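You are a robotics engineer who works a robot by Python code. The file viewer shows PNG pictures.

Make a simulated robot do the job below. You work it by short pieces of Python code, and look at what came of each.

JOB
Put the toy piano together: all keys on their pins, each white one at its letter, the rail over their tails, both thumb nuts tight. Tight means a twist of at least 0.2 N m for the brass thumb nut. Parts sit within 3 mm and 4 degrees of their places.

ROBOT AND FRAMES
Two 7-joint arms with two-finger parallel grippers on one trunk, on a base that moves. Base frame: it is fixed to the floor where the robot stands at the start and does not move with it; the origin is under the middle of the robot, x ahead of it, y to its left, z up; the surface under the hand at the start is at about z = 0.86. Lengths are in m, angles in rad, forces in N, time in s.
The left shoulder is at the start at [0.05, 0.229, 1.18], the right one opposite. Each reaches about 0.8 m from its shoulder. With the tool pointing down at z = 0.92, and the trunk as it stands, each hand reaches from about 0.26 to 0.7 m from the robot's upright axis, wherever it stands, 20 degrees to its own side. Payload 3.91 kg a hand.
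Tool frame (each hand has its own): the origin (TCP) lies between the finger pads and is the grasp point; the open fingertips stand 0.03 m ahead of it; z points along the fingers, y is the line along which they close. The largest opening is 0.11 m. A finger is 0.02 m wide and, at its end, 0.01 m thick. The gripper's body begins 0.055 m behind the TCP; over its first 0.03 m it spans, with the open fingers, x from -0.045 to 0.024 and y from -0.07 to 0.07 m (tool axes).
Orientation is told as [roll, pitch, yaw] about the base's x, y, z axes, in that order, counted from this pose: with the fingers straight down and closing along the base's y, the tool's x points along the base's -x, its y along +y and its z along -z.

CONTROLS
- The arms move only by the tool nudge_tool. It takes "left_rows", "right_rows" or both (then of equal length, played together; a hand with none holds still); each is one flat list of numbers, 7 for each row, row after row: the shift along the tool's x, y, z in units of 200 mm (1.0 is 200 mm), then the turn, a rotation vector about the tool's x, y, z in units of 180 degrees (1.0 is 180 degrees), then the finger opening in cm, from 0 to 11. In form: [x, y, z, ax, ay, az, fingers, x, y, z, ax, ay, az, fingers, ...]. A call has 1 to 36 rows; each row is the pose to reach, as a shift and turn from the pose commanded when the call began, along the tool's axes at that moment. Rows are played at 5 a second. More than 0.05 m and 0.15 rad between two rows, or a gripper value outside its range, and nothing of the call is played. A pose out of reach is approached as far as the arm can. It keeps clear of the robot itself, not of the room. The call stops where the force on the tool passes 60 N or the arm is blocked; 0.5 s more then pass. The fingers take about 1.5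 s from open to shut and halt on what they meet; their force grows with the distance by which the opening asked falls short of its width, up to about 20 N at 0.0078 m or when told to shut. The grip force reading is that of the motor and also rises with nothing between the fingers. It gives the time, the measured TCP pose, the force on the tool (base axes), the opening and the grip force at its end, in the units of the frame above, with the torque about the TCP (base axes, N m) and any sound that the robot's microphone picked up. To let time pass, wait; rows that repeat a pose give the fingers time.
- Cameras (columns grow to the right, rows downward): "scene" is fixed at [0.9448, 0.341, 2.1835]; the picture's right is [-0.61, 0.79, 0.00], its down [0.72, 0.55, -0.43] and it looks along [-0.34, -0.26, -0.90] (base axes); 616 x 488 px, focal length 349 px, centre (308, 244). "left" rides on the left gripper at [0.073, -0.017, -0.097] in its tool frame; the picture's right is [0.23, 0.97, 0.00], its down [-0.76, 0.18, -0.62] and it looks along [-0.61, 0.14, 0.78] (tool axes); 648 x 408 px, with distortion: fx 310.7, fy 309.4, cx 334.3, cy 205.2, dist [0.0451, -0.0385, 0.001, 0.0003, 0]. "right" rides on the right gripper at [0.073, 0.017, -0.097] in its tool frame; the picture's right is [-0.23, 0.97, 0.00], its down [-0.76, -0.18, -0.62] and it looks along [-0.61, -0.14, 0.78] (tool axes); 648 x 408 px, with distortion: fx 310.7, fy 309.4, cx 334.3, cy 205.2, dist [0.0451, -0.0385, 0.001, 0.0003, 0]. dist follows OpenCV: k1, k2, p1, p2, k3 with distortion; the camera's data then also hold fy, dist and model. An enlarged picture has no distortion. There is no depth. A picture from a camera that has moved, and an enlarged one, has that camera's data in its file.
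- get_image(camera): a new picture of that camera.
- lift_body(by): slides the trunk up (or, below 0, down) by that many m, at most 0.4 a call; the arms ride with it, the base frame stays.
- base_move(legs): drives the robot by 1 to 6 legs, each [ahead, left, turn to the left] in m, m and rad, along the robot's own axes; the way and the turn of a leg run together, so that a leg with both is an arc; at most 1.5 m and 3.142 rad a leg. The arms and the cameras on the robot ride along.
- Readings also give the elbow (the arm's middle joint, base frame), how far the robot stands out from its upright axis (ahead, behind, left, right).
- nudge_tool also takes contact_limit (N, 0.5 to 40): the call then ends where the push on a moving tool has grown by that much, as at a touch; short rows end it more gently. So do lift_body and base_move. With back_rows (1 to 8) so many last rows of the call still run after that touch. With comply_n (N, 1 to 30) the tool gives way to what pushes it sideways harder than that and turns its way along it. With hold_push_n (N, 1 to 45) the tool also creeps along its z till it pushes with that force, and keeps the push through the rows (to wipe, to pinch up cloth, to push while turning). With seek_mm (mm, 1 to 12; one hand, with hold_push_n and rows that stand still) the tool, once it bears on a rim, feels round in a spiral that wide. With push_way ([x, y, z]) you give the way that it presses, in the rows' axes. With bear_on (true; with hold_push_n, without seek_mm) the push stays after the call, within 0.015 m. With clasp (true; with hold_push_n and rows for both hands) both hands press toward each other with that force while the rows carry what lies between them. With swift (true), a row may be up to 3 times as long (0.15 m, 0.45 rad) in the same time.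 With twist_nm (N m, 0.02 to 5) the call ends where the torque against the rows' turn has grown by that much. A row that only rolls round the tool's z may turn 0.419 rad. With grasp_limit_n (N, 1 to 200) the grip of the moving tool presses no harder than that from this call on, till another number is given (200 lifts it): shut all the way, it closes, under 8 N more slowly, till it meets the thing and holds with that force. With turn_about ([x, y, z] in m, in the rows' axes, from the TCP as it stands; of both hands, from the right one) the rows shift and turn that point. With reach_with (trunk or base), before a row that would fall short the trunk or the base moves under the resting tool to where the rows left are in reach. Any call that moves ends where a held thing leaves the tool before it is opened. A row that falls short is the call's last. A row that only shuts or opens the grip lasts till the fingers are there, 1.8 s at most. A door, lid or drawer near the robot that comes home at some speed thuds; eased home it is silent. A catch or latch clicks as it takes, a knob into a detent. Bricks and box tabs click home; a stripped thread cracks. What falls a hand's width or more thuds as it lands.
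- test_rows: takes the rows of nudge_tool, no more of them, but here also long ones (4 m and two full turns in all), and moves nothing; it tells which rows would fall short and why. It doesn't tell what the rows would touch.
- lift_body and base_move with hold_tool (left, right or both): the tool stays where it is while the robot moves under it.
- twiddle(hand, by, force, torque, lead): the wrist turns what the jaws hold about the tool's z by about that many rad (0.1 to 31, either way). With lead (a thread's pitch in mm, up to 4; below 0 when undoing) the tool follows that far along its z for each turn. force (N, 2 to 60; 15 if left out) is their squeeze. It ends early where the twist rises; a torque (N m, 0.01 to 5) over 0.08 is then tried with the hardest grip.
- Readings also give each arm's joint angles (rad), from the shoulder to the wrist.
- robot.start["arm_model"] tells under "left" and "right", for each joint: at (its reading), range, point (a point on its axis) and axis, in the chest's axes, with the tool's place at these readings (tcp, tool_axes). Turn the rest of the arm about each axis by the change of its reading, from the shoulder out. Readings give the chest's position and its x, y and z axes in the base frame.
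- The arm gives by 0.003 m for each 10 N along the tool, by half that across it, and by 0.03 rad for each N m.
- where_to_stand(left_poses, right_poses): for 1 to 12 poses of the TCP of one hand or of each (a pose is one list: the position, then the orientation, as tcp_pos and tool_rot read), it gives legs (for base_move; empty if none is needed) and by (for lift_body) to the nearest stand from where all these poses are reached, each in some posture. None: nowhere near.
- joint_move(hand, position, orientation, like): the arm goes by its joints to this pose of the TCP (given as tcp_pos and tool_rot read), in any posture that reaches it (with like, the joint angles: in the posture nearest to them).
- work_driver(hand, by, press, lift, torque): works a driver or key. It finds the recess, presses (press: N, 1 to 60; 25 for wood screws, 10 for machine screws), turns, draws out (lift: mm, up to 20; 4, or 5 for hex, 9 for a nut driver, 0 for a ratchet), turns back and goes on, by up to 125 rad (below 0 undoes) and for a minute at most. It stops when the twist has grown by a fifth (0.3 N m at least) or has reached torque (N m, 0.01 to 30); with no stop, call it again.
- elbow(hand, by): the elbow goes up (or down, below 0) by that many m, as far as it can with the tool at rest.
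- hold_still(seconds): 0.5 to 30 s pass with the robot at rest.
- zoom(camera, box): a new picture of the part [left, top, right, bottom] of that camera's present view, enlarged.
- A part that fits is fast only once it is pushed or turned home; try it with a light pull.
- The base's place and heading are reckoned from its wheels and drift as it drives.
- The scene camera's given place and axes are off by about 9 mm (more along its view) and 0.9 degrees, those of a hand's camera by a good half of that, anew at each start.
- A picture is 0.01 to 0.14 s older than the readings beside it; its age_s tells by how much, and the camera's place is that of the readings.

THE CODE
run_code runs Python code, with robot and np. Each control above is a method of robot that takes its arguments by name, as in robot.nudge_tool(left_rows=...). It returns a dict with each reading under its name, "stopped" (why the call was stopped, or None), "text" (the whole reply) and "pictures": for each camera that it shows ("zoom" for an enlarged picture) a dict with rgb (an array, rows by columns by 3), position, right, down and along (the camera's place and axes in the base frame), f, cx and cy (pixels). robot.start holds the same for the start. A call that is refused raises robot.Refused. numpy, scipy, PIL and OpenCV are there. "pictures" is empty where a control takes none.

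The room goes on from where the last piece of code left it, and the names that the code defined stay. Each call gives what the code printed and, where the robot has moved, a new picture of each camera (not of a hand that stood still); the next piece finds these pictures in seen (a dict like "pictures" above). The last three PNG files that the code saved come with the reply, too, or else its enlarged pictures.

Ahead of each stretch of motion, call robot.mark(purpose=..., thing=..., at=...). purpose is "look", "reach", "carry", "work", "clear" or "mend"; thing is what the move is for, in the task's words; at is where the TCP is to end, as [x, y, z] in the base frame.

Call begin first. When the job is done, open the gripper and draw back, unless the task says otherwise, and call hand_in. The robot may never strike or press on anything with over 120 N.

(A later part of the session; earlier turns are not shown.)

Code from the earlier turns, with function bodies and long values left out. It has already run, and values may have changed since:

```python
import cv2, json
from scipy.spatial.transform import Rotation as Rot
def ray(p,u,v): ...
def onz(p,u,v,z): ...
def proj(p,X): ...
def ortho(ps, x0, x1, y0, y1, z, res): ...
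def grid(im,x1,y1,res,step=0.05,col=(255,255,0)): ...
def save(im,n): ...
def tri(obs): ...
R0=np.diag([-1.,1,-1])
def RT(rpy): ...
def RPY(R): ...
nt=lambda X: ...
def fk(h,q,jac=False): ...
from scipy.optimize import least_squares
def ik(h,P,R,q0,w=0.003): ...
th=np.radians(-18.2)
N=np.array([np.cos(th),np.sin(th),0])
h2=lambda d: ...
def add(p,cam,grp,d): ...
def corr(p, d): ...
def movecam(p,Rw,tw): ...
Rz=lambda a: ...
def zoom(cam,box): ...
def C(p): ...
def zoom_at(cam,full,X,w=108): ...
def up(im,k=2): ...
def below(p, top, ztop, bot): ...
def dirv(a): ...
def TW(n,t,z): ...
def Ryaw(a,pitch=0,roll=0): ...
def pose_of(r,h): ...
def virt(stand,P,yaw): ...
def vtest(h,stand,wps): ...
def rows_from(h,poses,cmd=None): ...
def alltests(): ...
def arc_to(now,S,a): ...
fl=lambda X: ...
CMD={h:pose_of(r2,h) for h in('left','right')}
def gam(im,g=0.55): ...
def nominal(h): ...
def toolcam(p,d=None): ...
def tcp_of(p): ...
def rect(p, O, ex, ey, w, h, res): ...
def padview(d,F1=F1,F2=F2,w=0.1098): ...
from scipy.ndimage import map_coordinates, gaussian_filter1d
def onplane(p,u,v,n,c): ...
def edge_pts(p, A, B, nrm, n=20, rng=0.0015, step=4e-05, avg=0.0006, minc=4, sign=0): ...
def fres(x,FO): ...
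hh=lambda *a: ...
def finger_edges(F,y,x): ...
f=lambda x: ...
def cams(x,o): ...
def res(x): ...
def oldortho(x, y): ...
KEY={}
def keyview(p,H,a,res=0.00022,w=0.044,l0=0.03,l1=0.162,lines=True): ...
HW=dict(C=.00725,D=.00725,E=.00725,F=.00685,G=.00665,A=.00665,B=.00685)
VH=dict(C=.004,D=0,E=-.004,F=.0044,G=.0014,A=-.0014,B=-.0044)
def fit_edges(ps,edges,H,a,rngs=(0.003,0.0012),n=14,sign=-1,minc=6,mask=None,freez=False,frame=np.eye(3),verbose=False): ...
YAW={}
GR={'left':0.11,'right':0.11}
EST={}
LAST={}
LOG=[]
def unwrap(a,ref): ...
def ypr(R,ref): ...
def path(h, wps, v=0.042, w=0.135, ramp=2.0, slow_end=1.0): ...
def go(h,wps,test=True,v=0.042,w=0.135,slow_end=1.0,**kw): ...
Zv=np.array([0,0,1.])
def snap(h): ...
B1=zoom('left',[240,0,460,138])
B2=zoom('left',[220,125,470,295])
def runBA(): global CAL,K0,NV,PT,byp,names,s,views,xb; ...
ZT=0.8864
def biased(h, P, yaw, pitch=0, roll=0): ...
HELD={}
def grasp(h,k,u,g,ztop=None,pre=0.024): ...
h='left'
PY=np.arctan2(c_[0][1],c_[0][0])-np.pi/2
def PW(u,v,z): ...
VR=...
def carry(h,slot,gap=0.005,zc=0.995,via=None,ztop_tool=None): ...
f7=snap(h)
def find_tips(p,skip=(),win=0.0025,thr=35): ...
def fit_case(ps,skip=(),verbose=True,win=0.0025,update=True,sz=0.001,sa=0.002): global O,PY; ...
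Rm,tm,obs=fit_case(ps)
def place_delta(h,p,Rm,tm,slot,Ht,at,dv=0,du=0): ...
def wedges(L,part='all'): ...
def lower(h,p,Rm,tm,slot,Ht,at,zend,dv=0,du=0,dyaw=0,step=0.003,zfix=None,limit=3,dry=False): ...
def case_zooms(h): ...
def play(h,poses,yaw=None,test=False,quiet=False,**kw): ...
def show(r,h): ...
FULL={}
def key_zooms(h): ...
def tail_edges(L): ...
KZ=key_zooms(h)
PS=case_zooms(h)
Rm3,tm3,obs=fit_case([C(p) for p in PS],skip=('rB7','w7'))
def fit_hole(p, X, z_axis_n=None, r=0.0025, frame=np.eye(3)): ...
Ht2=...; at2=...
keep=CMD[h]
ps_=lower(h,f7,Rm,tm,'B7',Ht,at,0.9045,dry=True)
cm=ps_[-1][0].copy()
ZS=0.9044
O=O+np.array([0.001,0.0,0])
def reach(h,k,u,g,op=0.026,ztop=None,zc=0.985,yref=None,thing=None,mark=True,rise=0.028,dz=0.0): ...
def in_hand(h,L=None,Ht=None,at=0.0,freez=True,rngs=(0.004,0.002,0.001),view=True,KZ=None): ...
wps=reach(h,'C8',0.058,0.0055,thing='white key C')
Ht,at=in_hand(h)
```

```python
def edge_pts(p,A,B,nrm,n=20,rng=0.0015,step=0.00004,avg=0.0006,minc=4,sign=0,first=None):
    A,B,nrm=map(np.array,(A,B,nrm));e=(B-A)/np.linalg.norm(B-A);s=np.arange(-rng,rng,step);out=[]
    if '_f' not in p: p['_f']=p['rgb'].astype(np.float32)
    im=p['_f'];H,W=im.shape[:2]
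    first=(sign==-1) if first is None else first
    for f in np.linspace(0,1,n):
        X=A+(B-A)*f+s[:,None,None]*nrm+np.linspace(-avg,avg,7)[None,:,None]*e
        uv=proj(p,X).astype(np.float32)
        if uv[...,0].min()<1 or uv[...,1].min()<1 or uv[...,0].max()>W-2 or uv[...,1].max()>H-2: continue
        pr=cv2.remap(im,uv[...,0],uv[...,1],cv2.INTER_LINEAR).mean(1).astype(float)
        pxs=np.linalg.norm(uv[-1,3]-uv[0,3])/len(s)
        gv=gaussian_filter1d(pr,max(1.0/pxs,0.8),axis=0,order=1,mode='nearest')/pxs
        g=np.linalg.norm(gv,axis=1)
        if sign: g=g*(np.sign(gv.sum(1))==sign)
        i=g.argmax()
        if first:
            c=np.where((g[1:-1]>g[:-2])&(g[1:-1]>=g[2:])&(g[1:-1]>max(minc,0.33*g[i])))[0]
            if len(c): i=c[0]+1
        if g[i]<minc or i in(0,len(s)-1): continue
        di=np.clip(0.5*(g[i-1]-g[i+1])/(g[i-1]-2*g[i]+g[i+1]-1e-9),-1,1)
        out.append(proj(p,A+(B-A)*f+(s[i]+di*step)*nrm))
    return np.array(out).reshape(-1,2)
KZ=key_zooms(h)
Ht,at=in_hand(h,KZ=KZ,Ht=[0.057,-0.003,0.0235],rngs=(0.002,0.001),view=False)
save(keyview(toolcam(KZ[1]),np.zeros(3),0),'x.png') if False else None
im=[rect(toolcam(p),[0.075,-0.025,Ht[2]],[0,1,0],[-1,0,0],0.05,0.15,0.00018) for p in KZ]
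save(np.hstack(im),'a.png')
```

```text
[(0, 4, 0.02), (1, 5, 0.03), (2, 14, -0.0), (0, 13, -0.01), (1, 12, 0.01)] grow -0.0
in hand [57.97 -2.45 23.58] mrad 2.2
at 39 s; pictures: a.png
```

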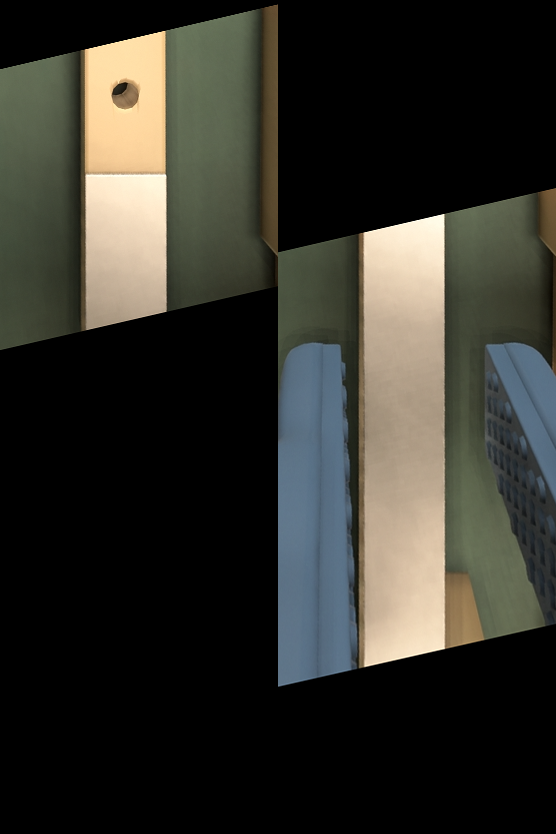

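```python
def anchor(h,gp=0.5,gr=0.25):
    P,R=CMD[h];dR=Rot.from_matrix(EST[h][1]@R.T).as_rotvec()
    CMD[h]=(P+gp*(EST[h][0]-P),Rot.from_rotvec(gr*dR).as_matrix()@R);YAW[h]=ypr(CMD[h][1],YAW[h])[0]
def trim(h,Ht,zt,toly=0.0015,tolz=0.0009):
    d=np.array([0,Ht[1],Ht[2]-zt])
    if abs(d[1])<toly and abs(d[2])<tolz: return False
    play(h,[(CMD[h][0]+CMD[h][1]@d,CMD[h][1],GR[h])]);return True
def close(h,f=12): return play(h,[(CMD[h][0],CMD[h][1],0.0)],grasp_limit_n=f)
anchor(h,0.6)
trim(h,Ht,0.0248);r=close(h)
Ht,at=in_hand(h,Ht=[0.058,0,0.0248],rngs=(0.002,0.001))
```

```text
t 39.3 tcp [0.8111, 0.413, 0.9122] [0.003, -0.003, 2.796] F [0.2, -1.0, 0.1] T [0.01, 0.0, 0.01] w 0.0256 0.0 q [1.742, 2.138, -2.042, 1.649, -1.689, 1.257, 0.278] elb [0.5692, 0.5635, 1.1965] chest [0.1768, 0.238, 1.2314]
   meas-cmd mm [ 0.   0.5 -0. ] mrad [-0.5  2.7  0.4]
t 40.4 tcp [0.8109, 0.4129, 0.9123] [-0.002, 0.0, 2.795] F [-0.4, 0.0, -0.1] T [0.03, 0.04, -0.01] w 0.014 11.3 q [1.738, 2.138, -2.04, 1.655, -1.695, 1.253, 0.283] elb [0.5692, 0.5628, 1.1967] chest [0.1768, 0.2379, 1.2314]
   > left_mean force: [0.13, 0.29, 0.22]
   meas-cmd mm [-0.5 -0.   0.8] mrad [ 2.3 -1.7  0.8]
[(0, 4, 0.01), (1, 5, 0.02), (2, 14, 0.0), (0, 13, -0.0), (1, 6, 0.0)] grow 0.0
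in hand [58.04 -0.2  24.52] mrad 2.1
at 40 s; pictures: scene, left, k.png
```

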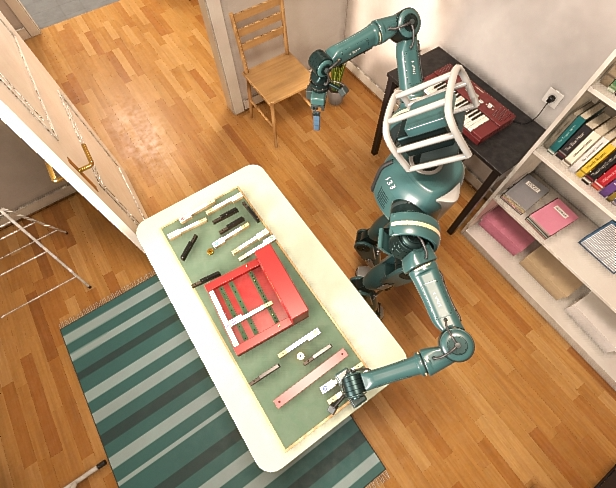

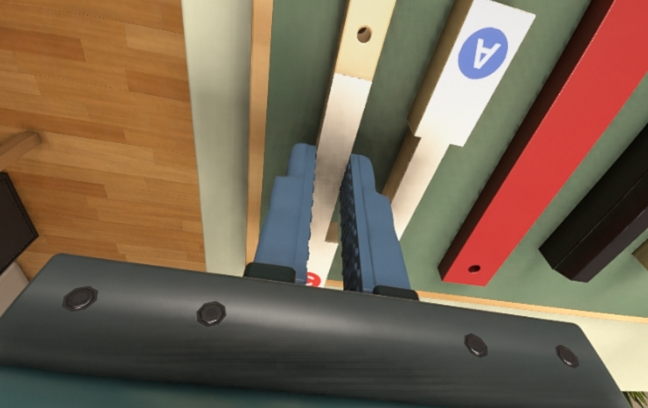

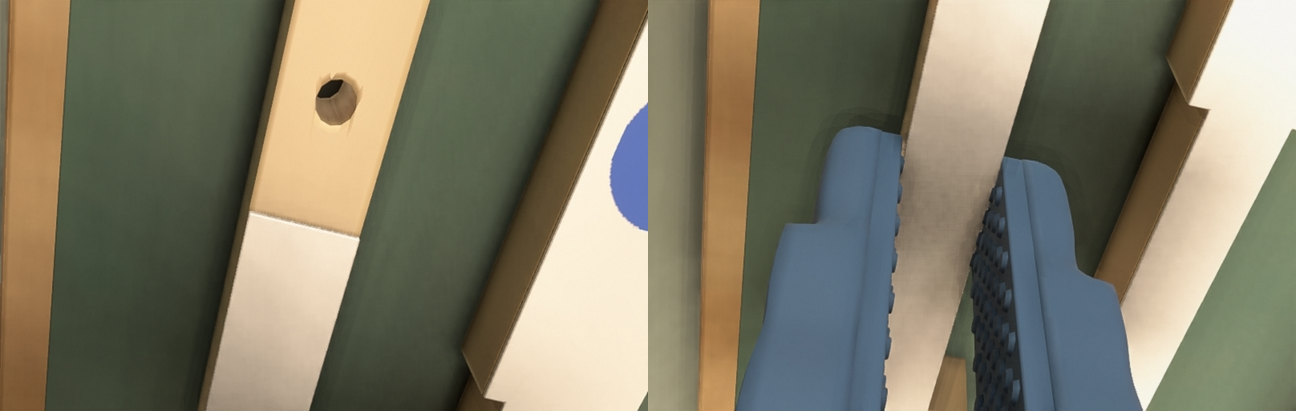

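```python
def carry(h,slot,gap=0.005,zc=0.997,nvia=0.775,dv=0,thing=None,hk=0.017):
    k=HELD[h];yr=th if k['tailcam'] else th+(np.pi if h=='left' else -np.pi)
    y=unwrap(PY+(0 if k['tailcam'] else np.pi),yr)
    T=PW(k['u'],VR[slot]+dv,ZS+hk+gap+k['zt']);P0=CMD[h][0];y0=YAW[h];dy=y-y0
    Mid=(P0+T)/2;Mid[2]=zc
    if Mid@N<nvia: Mid+=N*(nvia-Mid@N)
    A=P0+0.14*(Mid-P0);A[2]=zc-0.022
    Bq=T+0.1*(Mid-T);Bq[2]=zc-0.012
    wps=[(P0+Zv*0.028,y0,0),(A,y0+0.05*dy,0),(Mid,y0+0.5*dy,0),(Bq,y0+0.95*dy,0),(T,y,0)]
    S_=T.copy();S_[2]=ZS+k['zt'];robot.mark(purpose='carry',thing=thing or slot,at=fl(S_));return wps
PLACED=['B7']
def skips(extra=()):
    s=[]
    for k in PLACED+list(extra):
        s+=['r'+k,('f' if k[0]=='b' else 'w')+k[1:]]
    return s
def measure(h,slot,Ht,at,view=True):
    PS=case_zooms(h);Rm,tm,obs=fit_case([C(p) for p in PS],skip=skips([slot]),win=0.0035)
    k=HELD[h];Ht,at=in_hand(h,Ht=Ht,at=at-(0 if k['tailcam'] else np.pi),rngs=(0.0015,0.0008),view=False,freez=True)
    place_delta(h,FULL[h],Rm,tm,slot,Ht,at)
    if view:
        ims=[p['rgb'][:400].copy() for p in PS]
        for p,k_,uv in obs:
            i=[id(q['rgb']) for q in PS].index(id(p['rgb']));cv2.circle(ims[i],(int(round(uv[0])),int(round(uv[1]))),9,(0,255,255),1)
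        save(np.vstack([np.hstack([ims[0],ims[1]]),np.hstack([ims[3],ims[2]])]),'a.png')
    return Rm,tm,Ht,at
HELD[h].update(u=Ht[0],zt=Ht[2])
r=go(h,carry(h,'C8',gap=0.005,dv=0.0005,thing='white key C'),slow_end=2)
Rm,tm,Ht,at=measure(h,'C8',Ht,at)
```

```text
t 46.1 tcp [0.817, 0.0051, 0.9508] [-0.003, 0.003, -0.385] F [0.2, -0.3, -1.1] T [0.01, 0.01, 0.03] w 0.014 10.5 q [1.545, 1.042, -1.836, 1.246, -1.487, 1.293, -2.264] elb [0.7124, 0.2775, 1.2223] chest [0.1768, 0.2379, 1.231]
   meas-cmd mm [0.6 0.2 0.4] mrad [-0.7  2.9  0.7]
case d [ 0.4  -1.38  0.36  1.67  0.56 -2.08] {'rD9': (-0.19, 0.0), 'rE10': (0.09, -0.08), 'rb6': (-0.26, 0.28), 'rb7': (-0.07, -0.23), 'w2': (-0.08, 0.03), 'w3': (-0.09, -0.0), 'w4': (-0.03, 0.02), 'w5': (0.03, -0.07), 'w6': (0.12, -0.06), 'f2': (-0.0, -0.09), 'f3': (0.05, 0.11), 'f4': (0.13, 0.09), 'f5': (0.11, 0.07)}
[(0, 4, 0.02), (1, 5, 0.02), (2, 14, 0.0), (0, 13, -0.0), (1, 6, -0.02)] grow -0.01
in hand [57.87 -0.14 24.73] mrad 1.5
key vs pins: du 0.01 dv 2.00 top z 0.9264 rot mrad [-1.8  3.7  0.5]
at 46 s; pictures: scene, left, a.png
```

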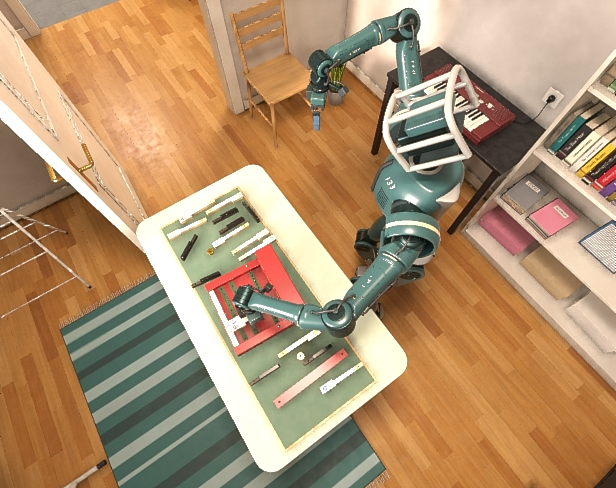

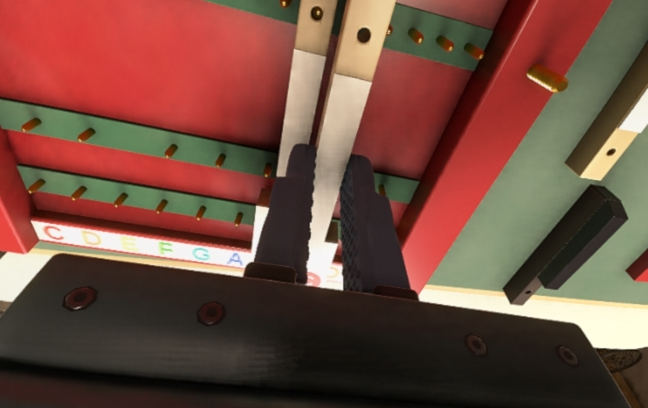

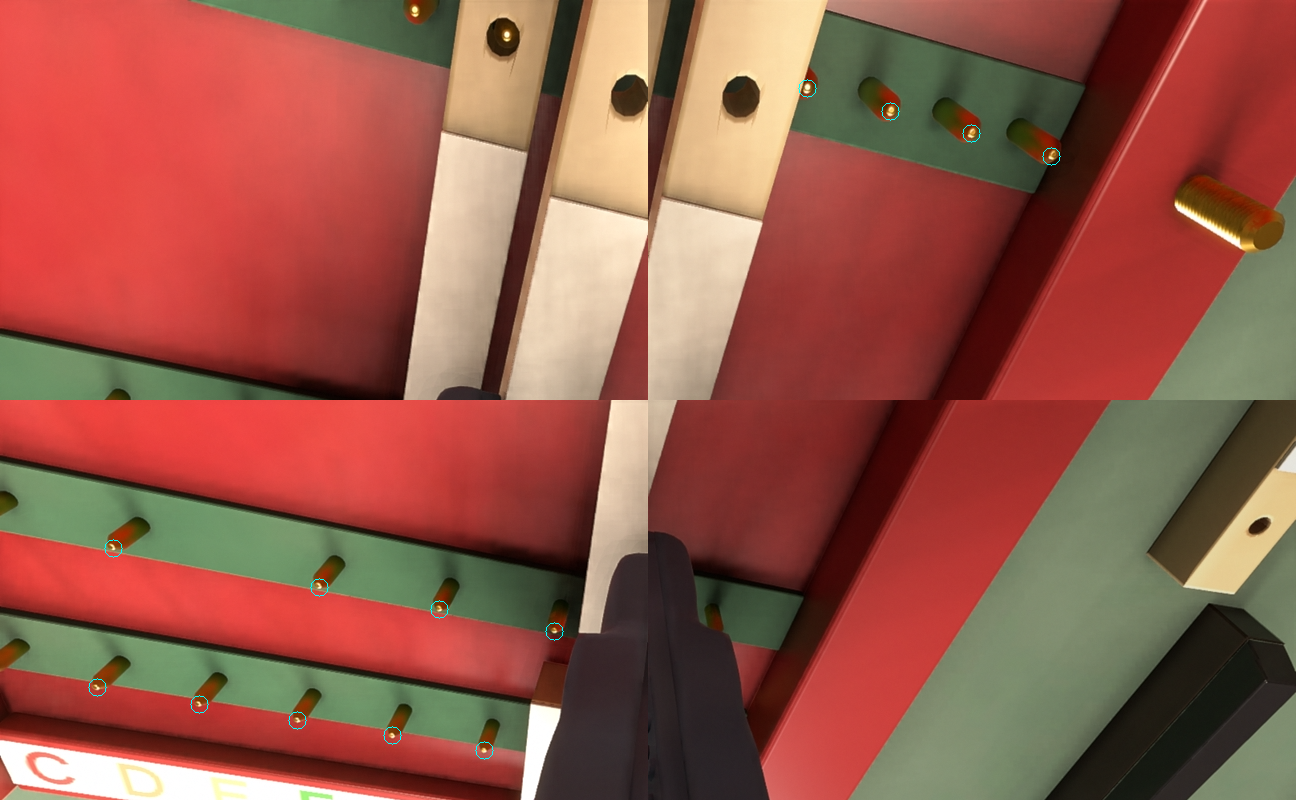

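```python
def align(h,Rm,tm,slot,Ht,at,z,dv=0,du=0,dyaw=0):
    ps_=lower(h,FULL[h],Rm,tm,slot,Ht,at,z-0.001,dv=dv,du=du,dyaw=dyaw,zfix=z,dry=True)[:2]
    return play(h,ps_)
r=align(h,Rm,tm,'C8',Ht,at,0.9234,dv=0.0004)
Rm,tm,Ht,at=measure(h,'C8',Ht,at,view=False)
```

```text
key vs pins: du 0.01 dv 2.00 top z 0.9264 rot mrad [-1.8  3.7  0.5]
t 46.6 tcp [0.8159, 0.0055, 0.9486] [-0.002, -0.001, -0.385] F [0.3, -0.1, -0.1] T [-0.01, 0.0, -0.02] w 0.014 11.5 q [1.541, 1.038, -1.836, 1.246, -1.487, 1.29, -2.258] elb [0.7109, 0.2734, 1.22] chest [0.1768, 0.2379, 1.231]
   meas-cmd mm [-0.4  1.5  1.5] mrad [-0.7  0.9  1.1]
case d [-0.99 -0.54  0.6  -0.68  1.01 -1.64] {'rb5': (-0.31, -0.01), 'rD9': (-0.11, -0.01), 'rE10': (0.1, -0.05), 'rb6': (-0.21, 0.2), 'rb7': (-0.02, -0.22), 'w2': (-0.11, 0.01), 'w3': (-0.06, 0.03), 'w4': (-0.03, 0.03), 'w5': (0.04, -0.03), 'w6': (0.19, -0.05), 'f2': (0.0, -0.06), 'f3': (0.05, 0.07), 'f4': (0.19, 0.08), 'f5': (0.14, -0.0)}
[(0, 4, 0.03), (1, 5, 0.02), (2, 14, -0.0), (0, 13, -0.01), (1, 6, -0.02)] grow -0.01
in hand [57.85 -0.14 24.79] mrad 1.6
key vs pins: du -0.02 dv 0.67 top z 0.9244 rot mrad [-1.5  3.3  2.7]
at 47 s; pictures: scene, 173_zoom.png, 174_zoom.png, 175_zoom.png
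```

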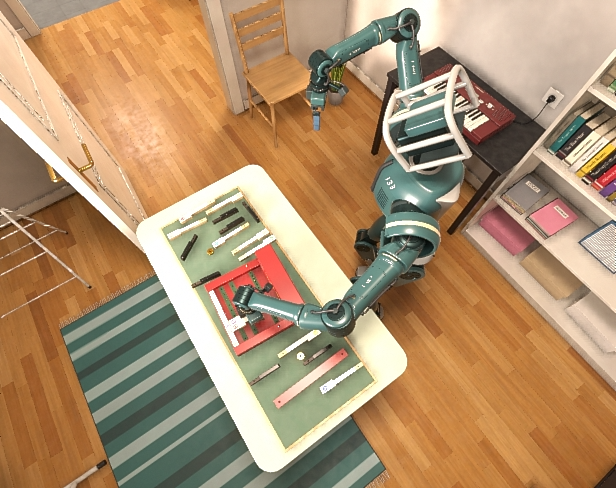

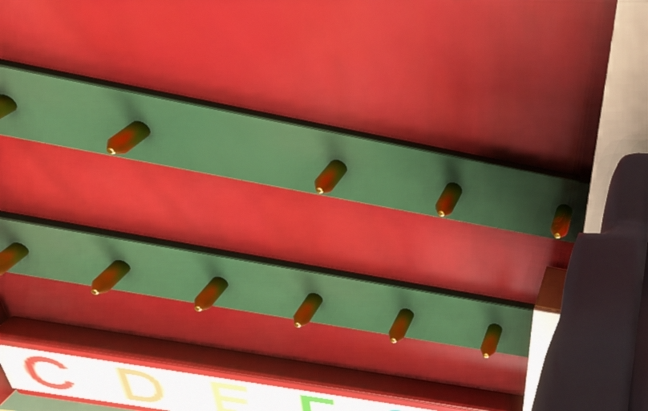

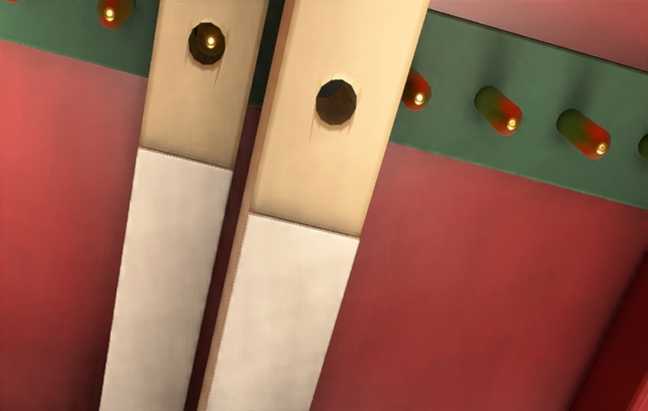

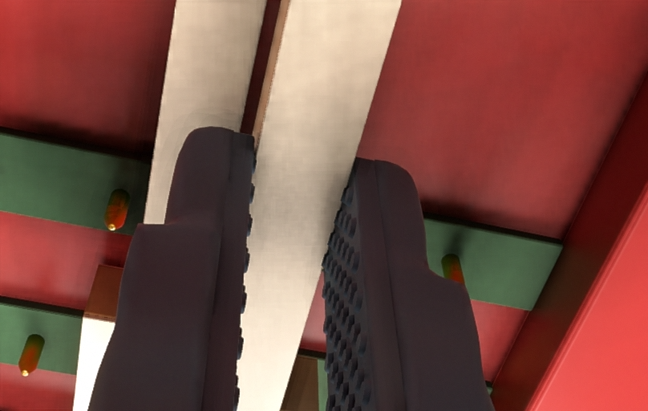

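```python
r=lower(h,FULL[h],Rm,tm,'C8',Ht,at,0.9098,dv=0.0003,zfix=0.9228,step=0.0025)
Rm2,tm2,Ht2,at2=measure(h,'C8',Ht,at,view=False)
```

```text
key vs pins: du -0.02 dv 0.67 top z 0.9244 rot mrad [-1.5  3.3  2.7]
t 49.0 tcp [0.8154, 0.0039, 0.9359] [-0.002, -0.001, -0.385] F [-0.5, 0.2, -0.4] T [-0.03, -0.03, 0.0] w 0.014 10.3 q [1.511, 1.026, -1.838, 1.227, -1.489, 1.26, -2.264] elb [0.7102, 0.2714, 1.2163] chest [0.1768, 0.2379, 1.231]
   > stopped in row 8 (left hand): the force on the tool changed by as much as was asked; the commanded pose now lies on the row's line, as far along as the tool got
   meas-cmd mm [0.2 1.2 0. ] mrad [-1.1  1.   4. ]
case d [-0.18 -0.65  0.93 -0.66  0.58 -4.06] {'rb5': (-0.29, -0.04), 'rD9': (-0.09, 0.02), 'rE10': (0.07, -0.04), 'rb6': (-0.22, 0.21), 'rb7': (0.04, -0.18), 'w2': (-0.01, 0.02), 'w3': (-0.07, 0.03), 'w4': (-0.03, 0.02), 'w5': (0.02, 0.0), 'w6': (0.1, -0.04), 'f2': (-0.01, -0.16), 'f3': (-0.01, 0.05), 'f4': (0.09, 0.06), 'f5': (0.11, 0.02)}
[(0, 4, 0.03), (1, 5, 0.01), (2, 14, -0.0), (0, 13, 0.01), (1, 6, -0.0)] grow 0.0
in hand [57.92 -0.19 24.46] mrad 1.3
key vs pins: du 0.06 dv 0.15 top z 0.9114 rot mrad [-2.9  5.6  2.9]
at 49 s; pictures: scene, left, 182_zoom.png, 183_zoom.png, 184_zoom.png
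```

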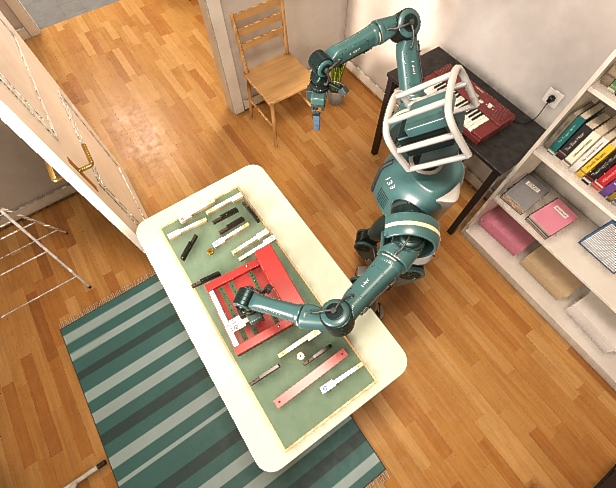

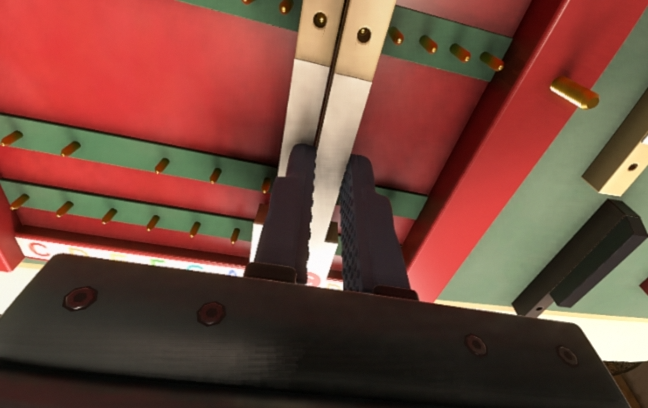

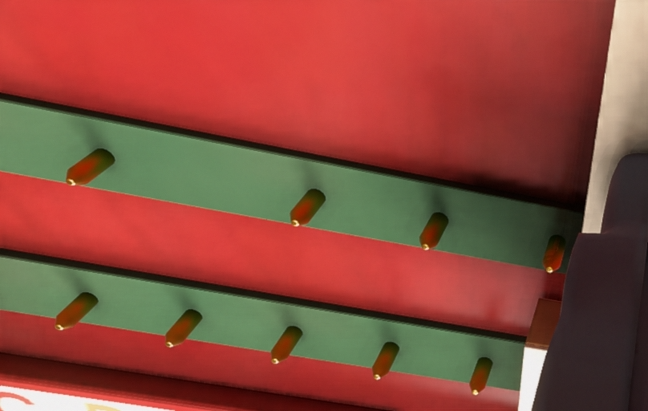

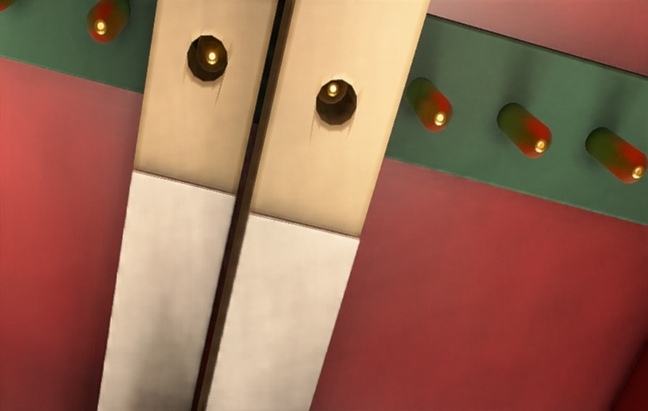

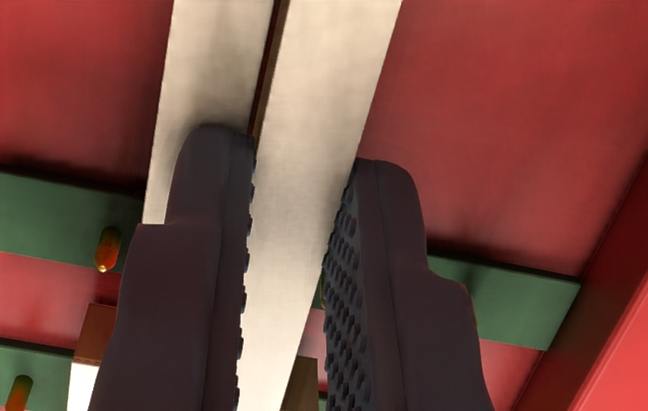

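```python
def release(h,slot,Ht,at,op,drop,thing=None,view=True):
    robot.mark(purpose='clear',thing=thing or slot,at=fl(CMD[h][0]))
    r=play(h,[(CMD[h][0],CMD[h][1],op)]);k=HELD[h]
    PS=case_zooms(h);Rm,tm,obs=fit_case([C(p) for p in PS],skip=skips([slot]),win=0.0035,verbose=False)
    Ht,at=in_hand(h,Ht=Ht+[0,0,drop],at=at-(0 if k['tailcam'] else np.pi),rngs=(0.003,0.0015,0.0008),view=view)
    place_delta(h,FULL[h],Rm,tm,slot,Ht,at);PLACED.append(slot)
release(h,'C8',Ht2,at2,0.020,0.007,'white key C')
```

```text
t 49.5 tcp [0.8154, 0.0038, 0.936] [-0.002, 0.001, -0.393] F [-1.0, -0.1, -0.3] T [0.01, 0.0, 0.01] w 0.02 0.1 q [1.511, 1.028, -1.838, 1.229, -1.489, 1.262, -2.272] elb [0.7102, 0.2714, 1.2163] chest [0.1768, 0.2379, 1.231]
   > left_mean force: [-0.08, 0.17, 0.13]
   meas-cmd mm [-0.2  1.7  0.2] mrad [-1.5  1.5 -3.8]
[(0, 5, 0.0), (1, 6, -0.0), (2, 14, 0.0), (0, 12, 0.01), (1, 12, 0.0)] grow 0.02
in hand [57.94 -0.59 29.97] mrad 7.0
key vs pins: du 0.05 dv 0.21 top z 0.9058 rot mrad [-3.   4.9 -0.6]
at 50 s; pictures: scene, left, k.png
```

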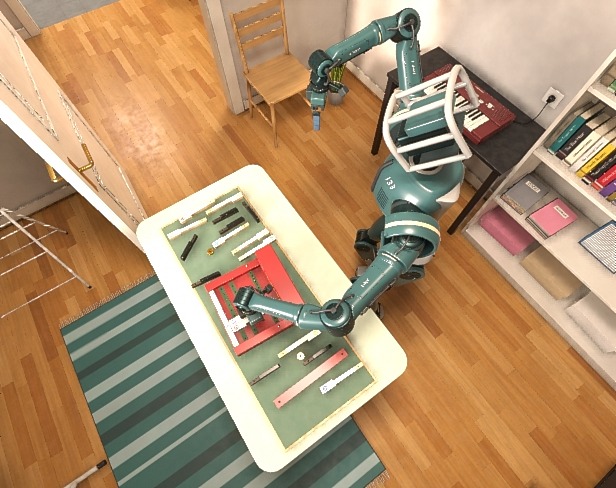

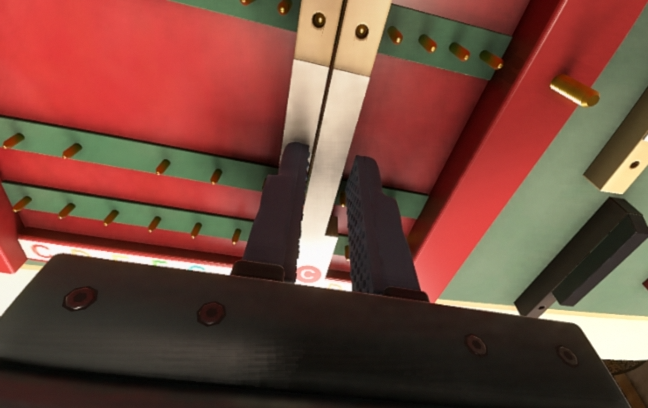

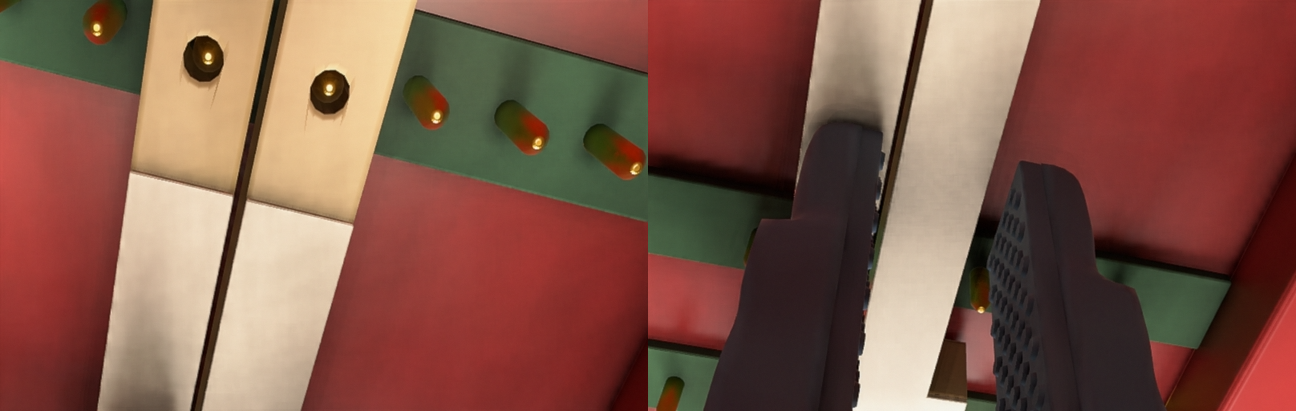

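```python
b1,b2=C(B1),C(B2)
Hb=fit_hole(b1,onz(b1,353.3,18.8,ZT-0.001),r=0.0025);Hb=onz(b1,353.3,18.8,ZT-0.0008)
for nm,uv in(('shoulder',(210,159)),('end',(207,296))): print(nm,np.linalg.norm((onz(b2,*uv,ZT)-Hb)[:2]))
def head_edges(L):
    hw=HW[L];vh=VH[L];h=0.01125
    e=[([.04,s*hw,0],[.098,s*hw,0],[0,s,0]) for s in(1,-1)]+[([.105,vh+s*h,0],[.135,vh+s*h,0],[0,s,0]) for s in(1,-1)]
    if vh+h-hw>0.002: e.append(([.102,hw+.0009,0],[.102,vh+h-.0009,0],[-1,0,0]))
    if -hw-(vh-h)>0.002: e.append(([.102,-hw-.0009,0],[.102,vh-h+.0009,0],[-1,0,0]))
    return e
def in_hand(h,L=None,Ht=None,at=0.0,freez=True,rngs=(0.004,0.002,0.001),view=True,KZ=None):
    k=HELD[h];L=L or k['k'][0];KZ=KZ or key_zooms(h);tc=k['tailcam']
    if Ht is None: Ht=np.array([k['u']*(1 if tc else -1),0,k['zt']])
    e=tail_edges(L) if tc else head_edges(L)
    Ht,a=fit_edges([toolcam(p) for p in KZ],e,Ht,at+(0 if tc else np.pi),frame=R0,verbose=True,rngs=rngs,freez=freez)
    print('in hand',(Ht*1e3).round(2),'mrad',round(unwrap(a-(0 if tc else np.pi),0)*1e3,1))
    if view:
        ims=[]
        for p in KZ:
            im=p['rgb'].copy()
            for A,B,_ in e:
                for X in np.linspace(A,B,9):
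                    u,v=proj(toolcam(p),Ht+R0@Rz(a)@X)
                    if abs(u)<2000 and abs(v)<2000: cv2.circle(im,(int(round(u)),int(round(v))),1,(0,0,255),-1)
            ims.append(im)
        save(np.hstack(ims),'k.png')
    return Ht,a
def by_readings(h,zt=None):
    H=KEY[HELD[h]['k']][0];X=EST[h][1].T@(H-EST[h][0]);print('by readings',(X*1e3).round(2));return X
anchor(h,0.4)
r=go(h,reach(h,'A',0.066,0.008,thing='white key A'),slow_end=4)
Ht,at=in_hand(h,Ht=by_readings(h),rngs=(0.003,0.0015,0.001))
```

```text
shoulder 0.10234264869140983
end 0.15221140270651623
t 55.9 tcp [0.7881, 0.3807, 0.9077] [-0.002, 0.003, 2.785] F [-0.7, 0.2, -0.8] T [0.02, -0.03, -0.05] w 0.026 0.1 q [1.651, 2.11, -2.033, 1.78, -1.702, 1.196, 0.421] elb [0.5781, 0.5622, 1.2063] chest [0.1779, 0.2393, 1.2294]
   meas-cmd mm [ 0.4  2.2 -0.1] mrad [ 0.5 -1.8 -1.1]
by readings [-65.66   2.32  21.8 ]
[(0, 3, -0.02), (1, 3, -0.01), (2, 12, 0.0), (3, 14, 0.01), (4, 14, 0.02), (5, 14, 0.0), (0, 14, -0.01), (1, 14, -0.01), (5, 14, -0.01)] grow -0.19
in hand [-64.81   2.22  18.87] mrad 3.9
at 56 s; pictures: scene, left, k.png
```

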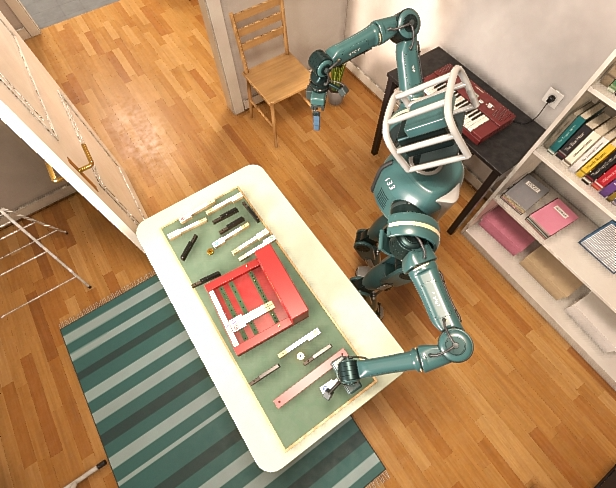

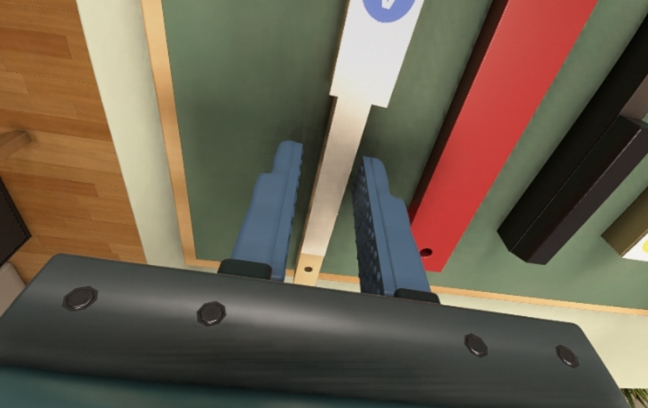

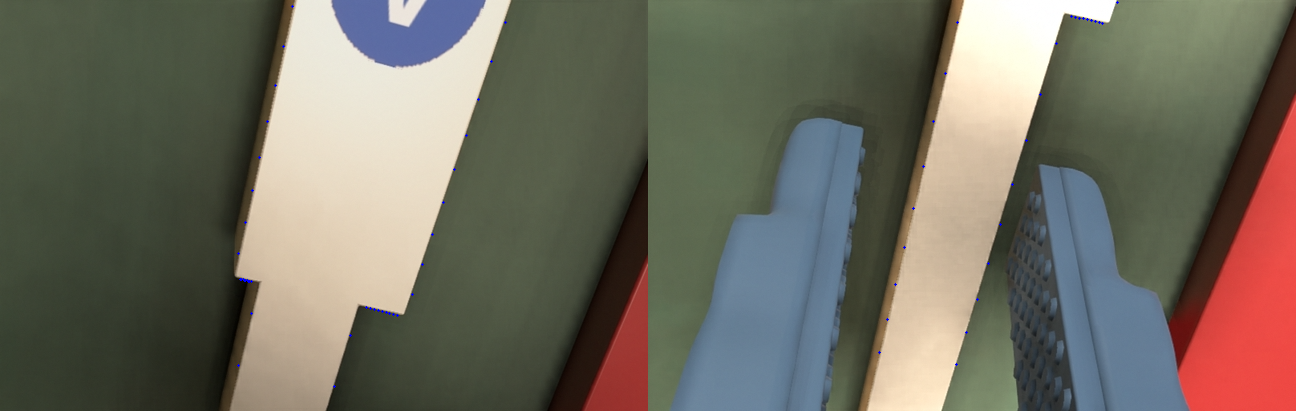

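```python
def key_zooms(h):
    b={'left':[[250,0,470,140],[230,100,450,240],[255,200,365,270+20]],'right':[[180,0,400,140],[210,100,430,240],[290,195,400,290]]}[h]
    return [zoom(h,x) for x in (b if not HELD[h]['tailcam'] else b[:2])]
def head_edges(L):
    hw=HW[L];vh=VH[L];h=0.01125
    e=[([.04,s*hw,0],[.098,s*hw,0],[0,s,0]) for s in(1,-1)]+[([.105,vh+s*h,0],[.135,vh+s*h,0],[0,s,0]) for s in(1,-1)]
    if vh+h-hw>0.002: e.append(([.1022,hw+.0009,0],[.1022,vh+h-.0009,0],[-1,0,0]))
    if -hw-(vh-h)>0.002: e.append(([.1022,-hw-.0009,0],[.1022,vh-h+.0009,0],[-1,0,0]))
    e.append(([.0143,-hw+.002,0],[.0143,hw-.002,0],[-1,0,0]))
    return e
KZ=key_zooms(h)
Ht,at=in_hand(h,KZ=KZ,Ht=[-0.0657,0.0025,0.0215],rngs=(0.003,0.0015,0.001))
Ht_,at_=in_hand(h,KZ=KZ,Ht=[-0.0657,0.0025,0.0218],rngs=(0.003,0.0015,0.001),freez=False,view=False)
print(fit_hole(toolcam(KZ[2]),Ht+[0,0,0.0008]))
```

```text
[(0, 3, -0.04), (1, 3, -0.06), (2, 12, 0.06), (3, 14, 0.06), (4, 14, 0.03), (5, 14, 0.01), (0, 14, -0.03), (1, 14, -0.05), (5, 14, -0.02), (0, 3, -0.05), (1, 4, -0.02), (6, 14, -0.0)] grow -0.04
in hand [-65.57   2.52  21.02] mrad 3.5
[(0, 3, -0.05), (1, 3, -0.07), (2, 12, 0.08), (3, 14, 0.09), (4, 14, 0.01), (5, 14, -0.01), (0, 14, -0.03), (1, 14, -0.06), (5, 14, -0.03), (0, 3, -0.07), (1, 4, -0.02), (6, 14, 0.57)] grow 0.02
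in hand [-65.8    2.64  21.8 ] mrad 3.4
(array([-0.06517895,  0.00251679,  0.02182142]), np.float64(0.0024308760636454806), 24)
at 56 s; pictures: k.png
```

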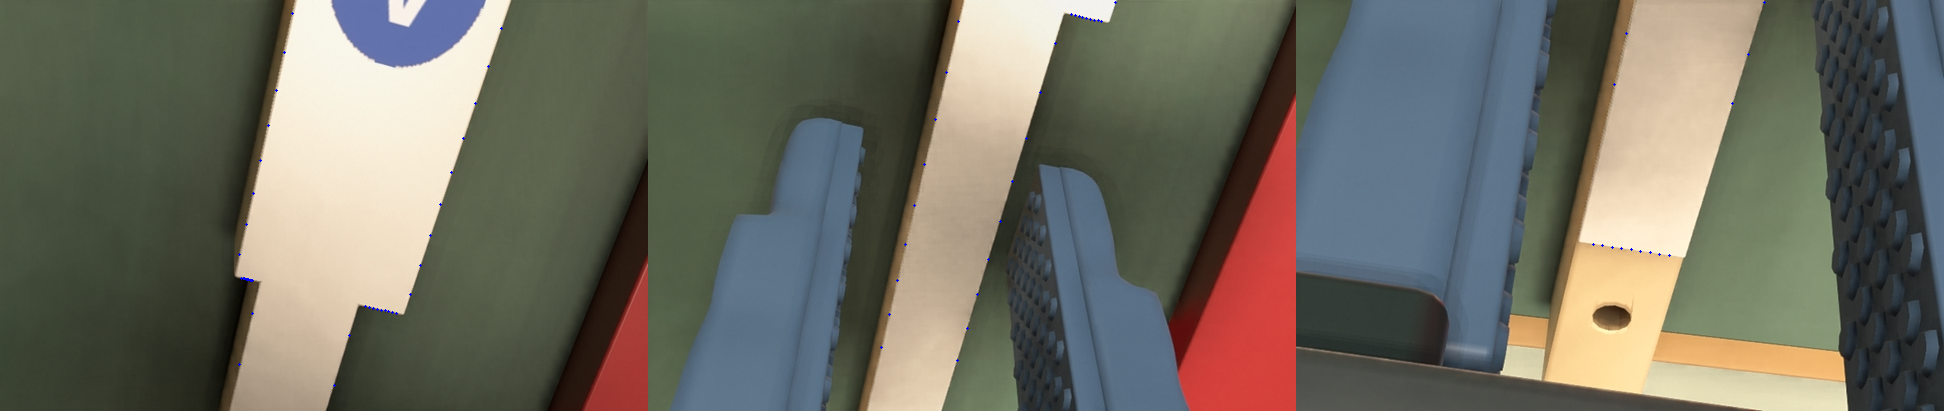

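```python
HW['A']=HW['G']=0.00662
anchor(h,0.5)
trim(h,Ht,0.022,tolz=0.0015);r=close(h)
Ht,at=in_hand(h,Ht=[Ht[0],0,0.0218],rngs=(0.002,0.001))
assert abs(r[h+'_width']-0.0128)<0.0015
HELD[h].update(u=abs(Ht[0]),zt=Ht[2])
r=go(h,carry(h,'A6',gap=0.004,dv=-0.0005,thing='white key A',zc=0.992),slow_end=3)
def case_zooms(h):
    b={'left':[[130,0,370,152],[330,0,570,152],[360,110,620,290],[40,100,300,270]],'right':[[100,0,340,152],[300,0,540,152],[370,100,630,270],[50,120,310,300]]}[h]
    return [zoom(h,x) for x in b]
Rm,tm,Ht,at=measure(h,'A6',Ht,at)
```

```text
t 56.5 tcp [0.7891, 0.3774, 0.908] [-0.003, 0.003, 2.783] F [0.3, 0.5, 0.1] T [0.03, 0.01, 0.03] w 0.026 0.1 q [1.649, 2.105, -2.03, 1.787, -1.703, 1.197, 0.431] elb [0.5803, 0.5589, 1.2101] chest [0.1779, 0.2393, 1.2294]
   meas-cmd mm [ 0.5 -0.4 -1. ] mrad [ 1.  -1.6 -2.2]
t 57.5 tcp [0.7891, 0.3775, 0.9076] [-0.003, 0.003, 2.783] F [0.4, -0.6, 0.6] T [0.0, 0.01, -0.05] w 0.0123 10.8 q [1.649, 2.105, -2.032, 1.787, -1.703, 1.196, 0.431] elb [0.5803, 0.5589, 1.2101] chest [0.1779, 0.2393, 1.2294]
   > left_mean force: [0.14, -0.05, 0.19]
   meas-cmd mm [ 0.5 -0.3 -1.4] mrad [ 1.  -1.6 -2.3]
[(0, 3, -0.03), (1, 3, -0.04), (2, 12, 0.03), (3, 14, 0.03), (4, 14, 0.03), (5, 14, -0.0), (0, 7, -0.03), (1, 14, -0.03), (5, 14, -0.02), (1, 4, 0.0), (6, 5, -0.01)] grow -0.02
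in hand [-66.34  -0.07  21.4 ] mrad -1.1
t 61.0 tcp [0.8085, -0.0366, 0.9482] [-0.001, -0.003, 2.76] F [0.4, -0.7, -0.8] T [0.01, -0.02, 0.01] w 0.0122 11.2 q [1.541, 0.897, -1.864, 1.11, -1.442, 1.279, 0.885] elb [0.7049, 0.2322, 1.2201] chest [0.1777, 0.2395, 1.2329]
   meas-cmd mm [0.4 0.4 1.4] mrad [1.3 2.  3.6]
case d [ 0.13 -0.39 -0.33 -0.95 -1.01 -7.09] {'f5': (-0.11, 0.02), 'f6': (-0.14, 0.25), 'f7': (-0.05, -0.15), 'w2': (0.01, -0.04), 'w3': (-0.07, -0.04), 'w4': (-0.06, 0.02), 'w5': (-0.12, -0.02), 'f3': (0.19, 0.04), 'rC1': (0.27, 0.02), 'rD2': (-0.48, -0.48), 'rE3': (-0.03, -0.17), 'rb1': (0.06, 0.02), 'rb2': (-0.02, -0.36), 'f1': (0.09, 0.1), 'f2': (0.0, -0.33), 'rD9': (0.04, 0.16), 'rE10': (0.15, 0.13), 'rb6': (-0.04, 0.34), 'rb7': (0.13, -0.05)}
[(0, 3, -0.03), (1, 3, -0.02), (2, 12, 0.02), (3, 14, 0.02), (4, 14, 0.03), (5, 14, 0.01), (0, 8, -0.03), (1, 14, -0.02), (5, 14, -0.03), (0, 1, 0.41), (1, 4, 0.03), (6, 4, -0.01)] grow -0.01
in hand [-66.32  -0.17  21.41] mrad -1.7
key vs pins: du 0.35 dv 0.22 top z 0.9272 rot mrad [-1.9  8.6  2.3]
at 61 s; pictures: scene, left, k.png, a.png
```

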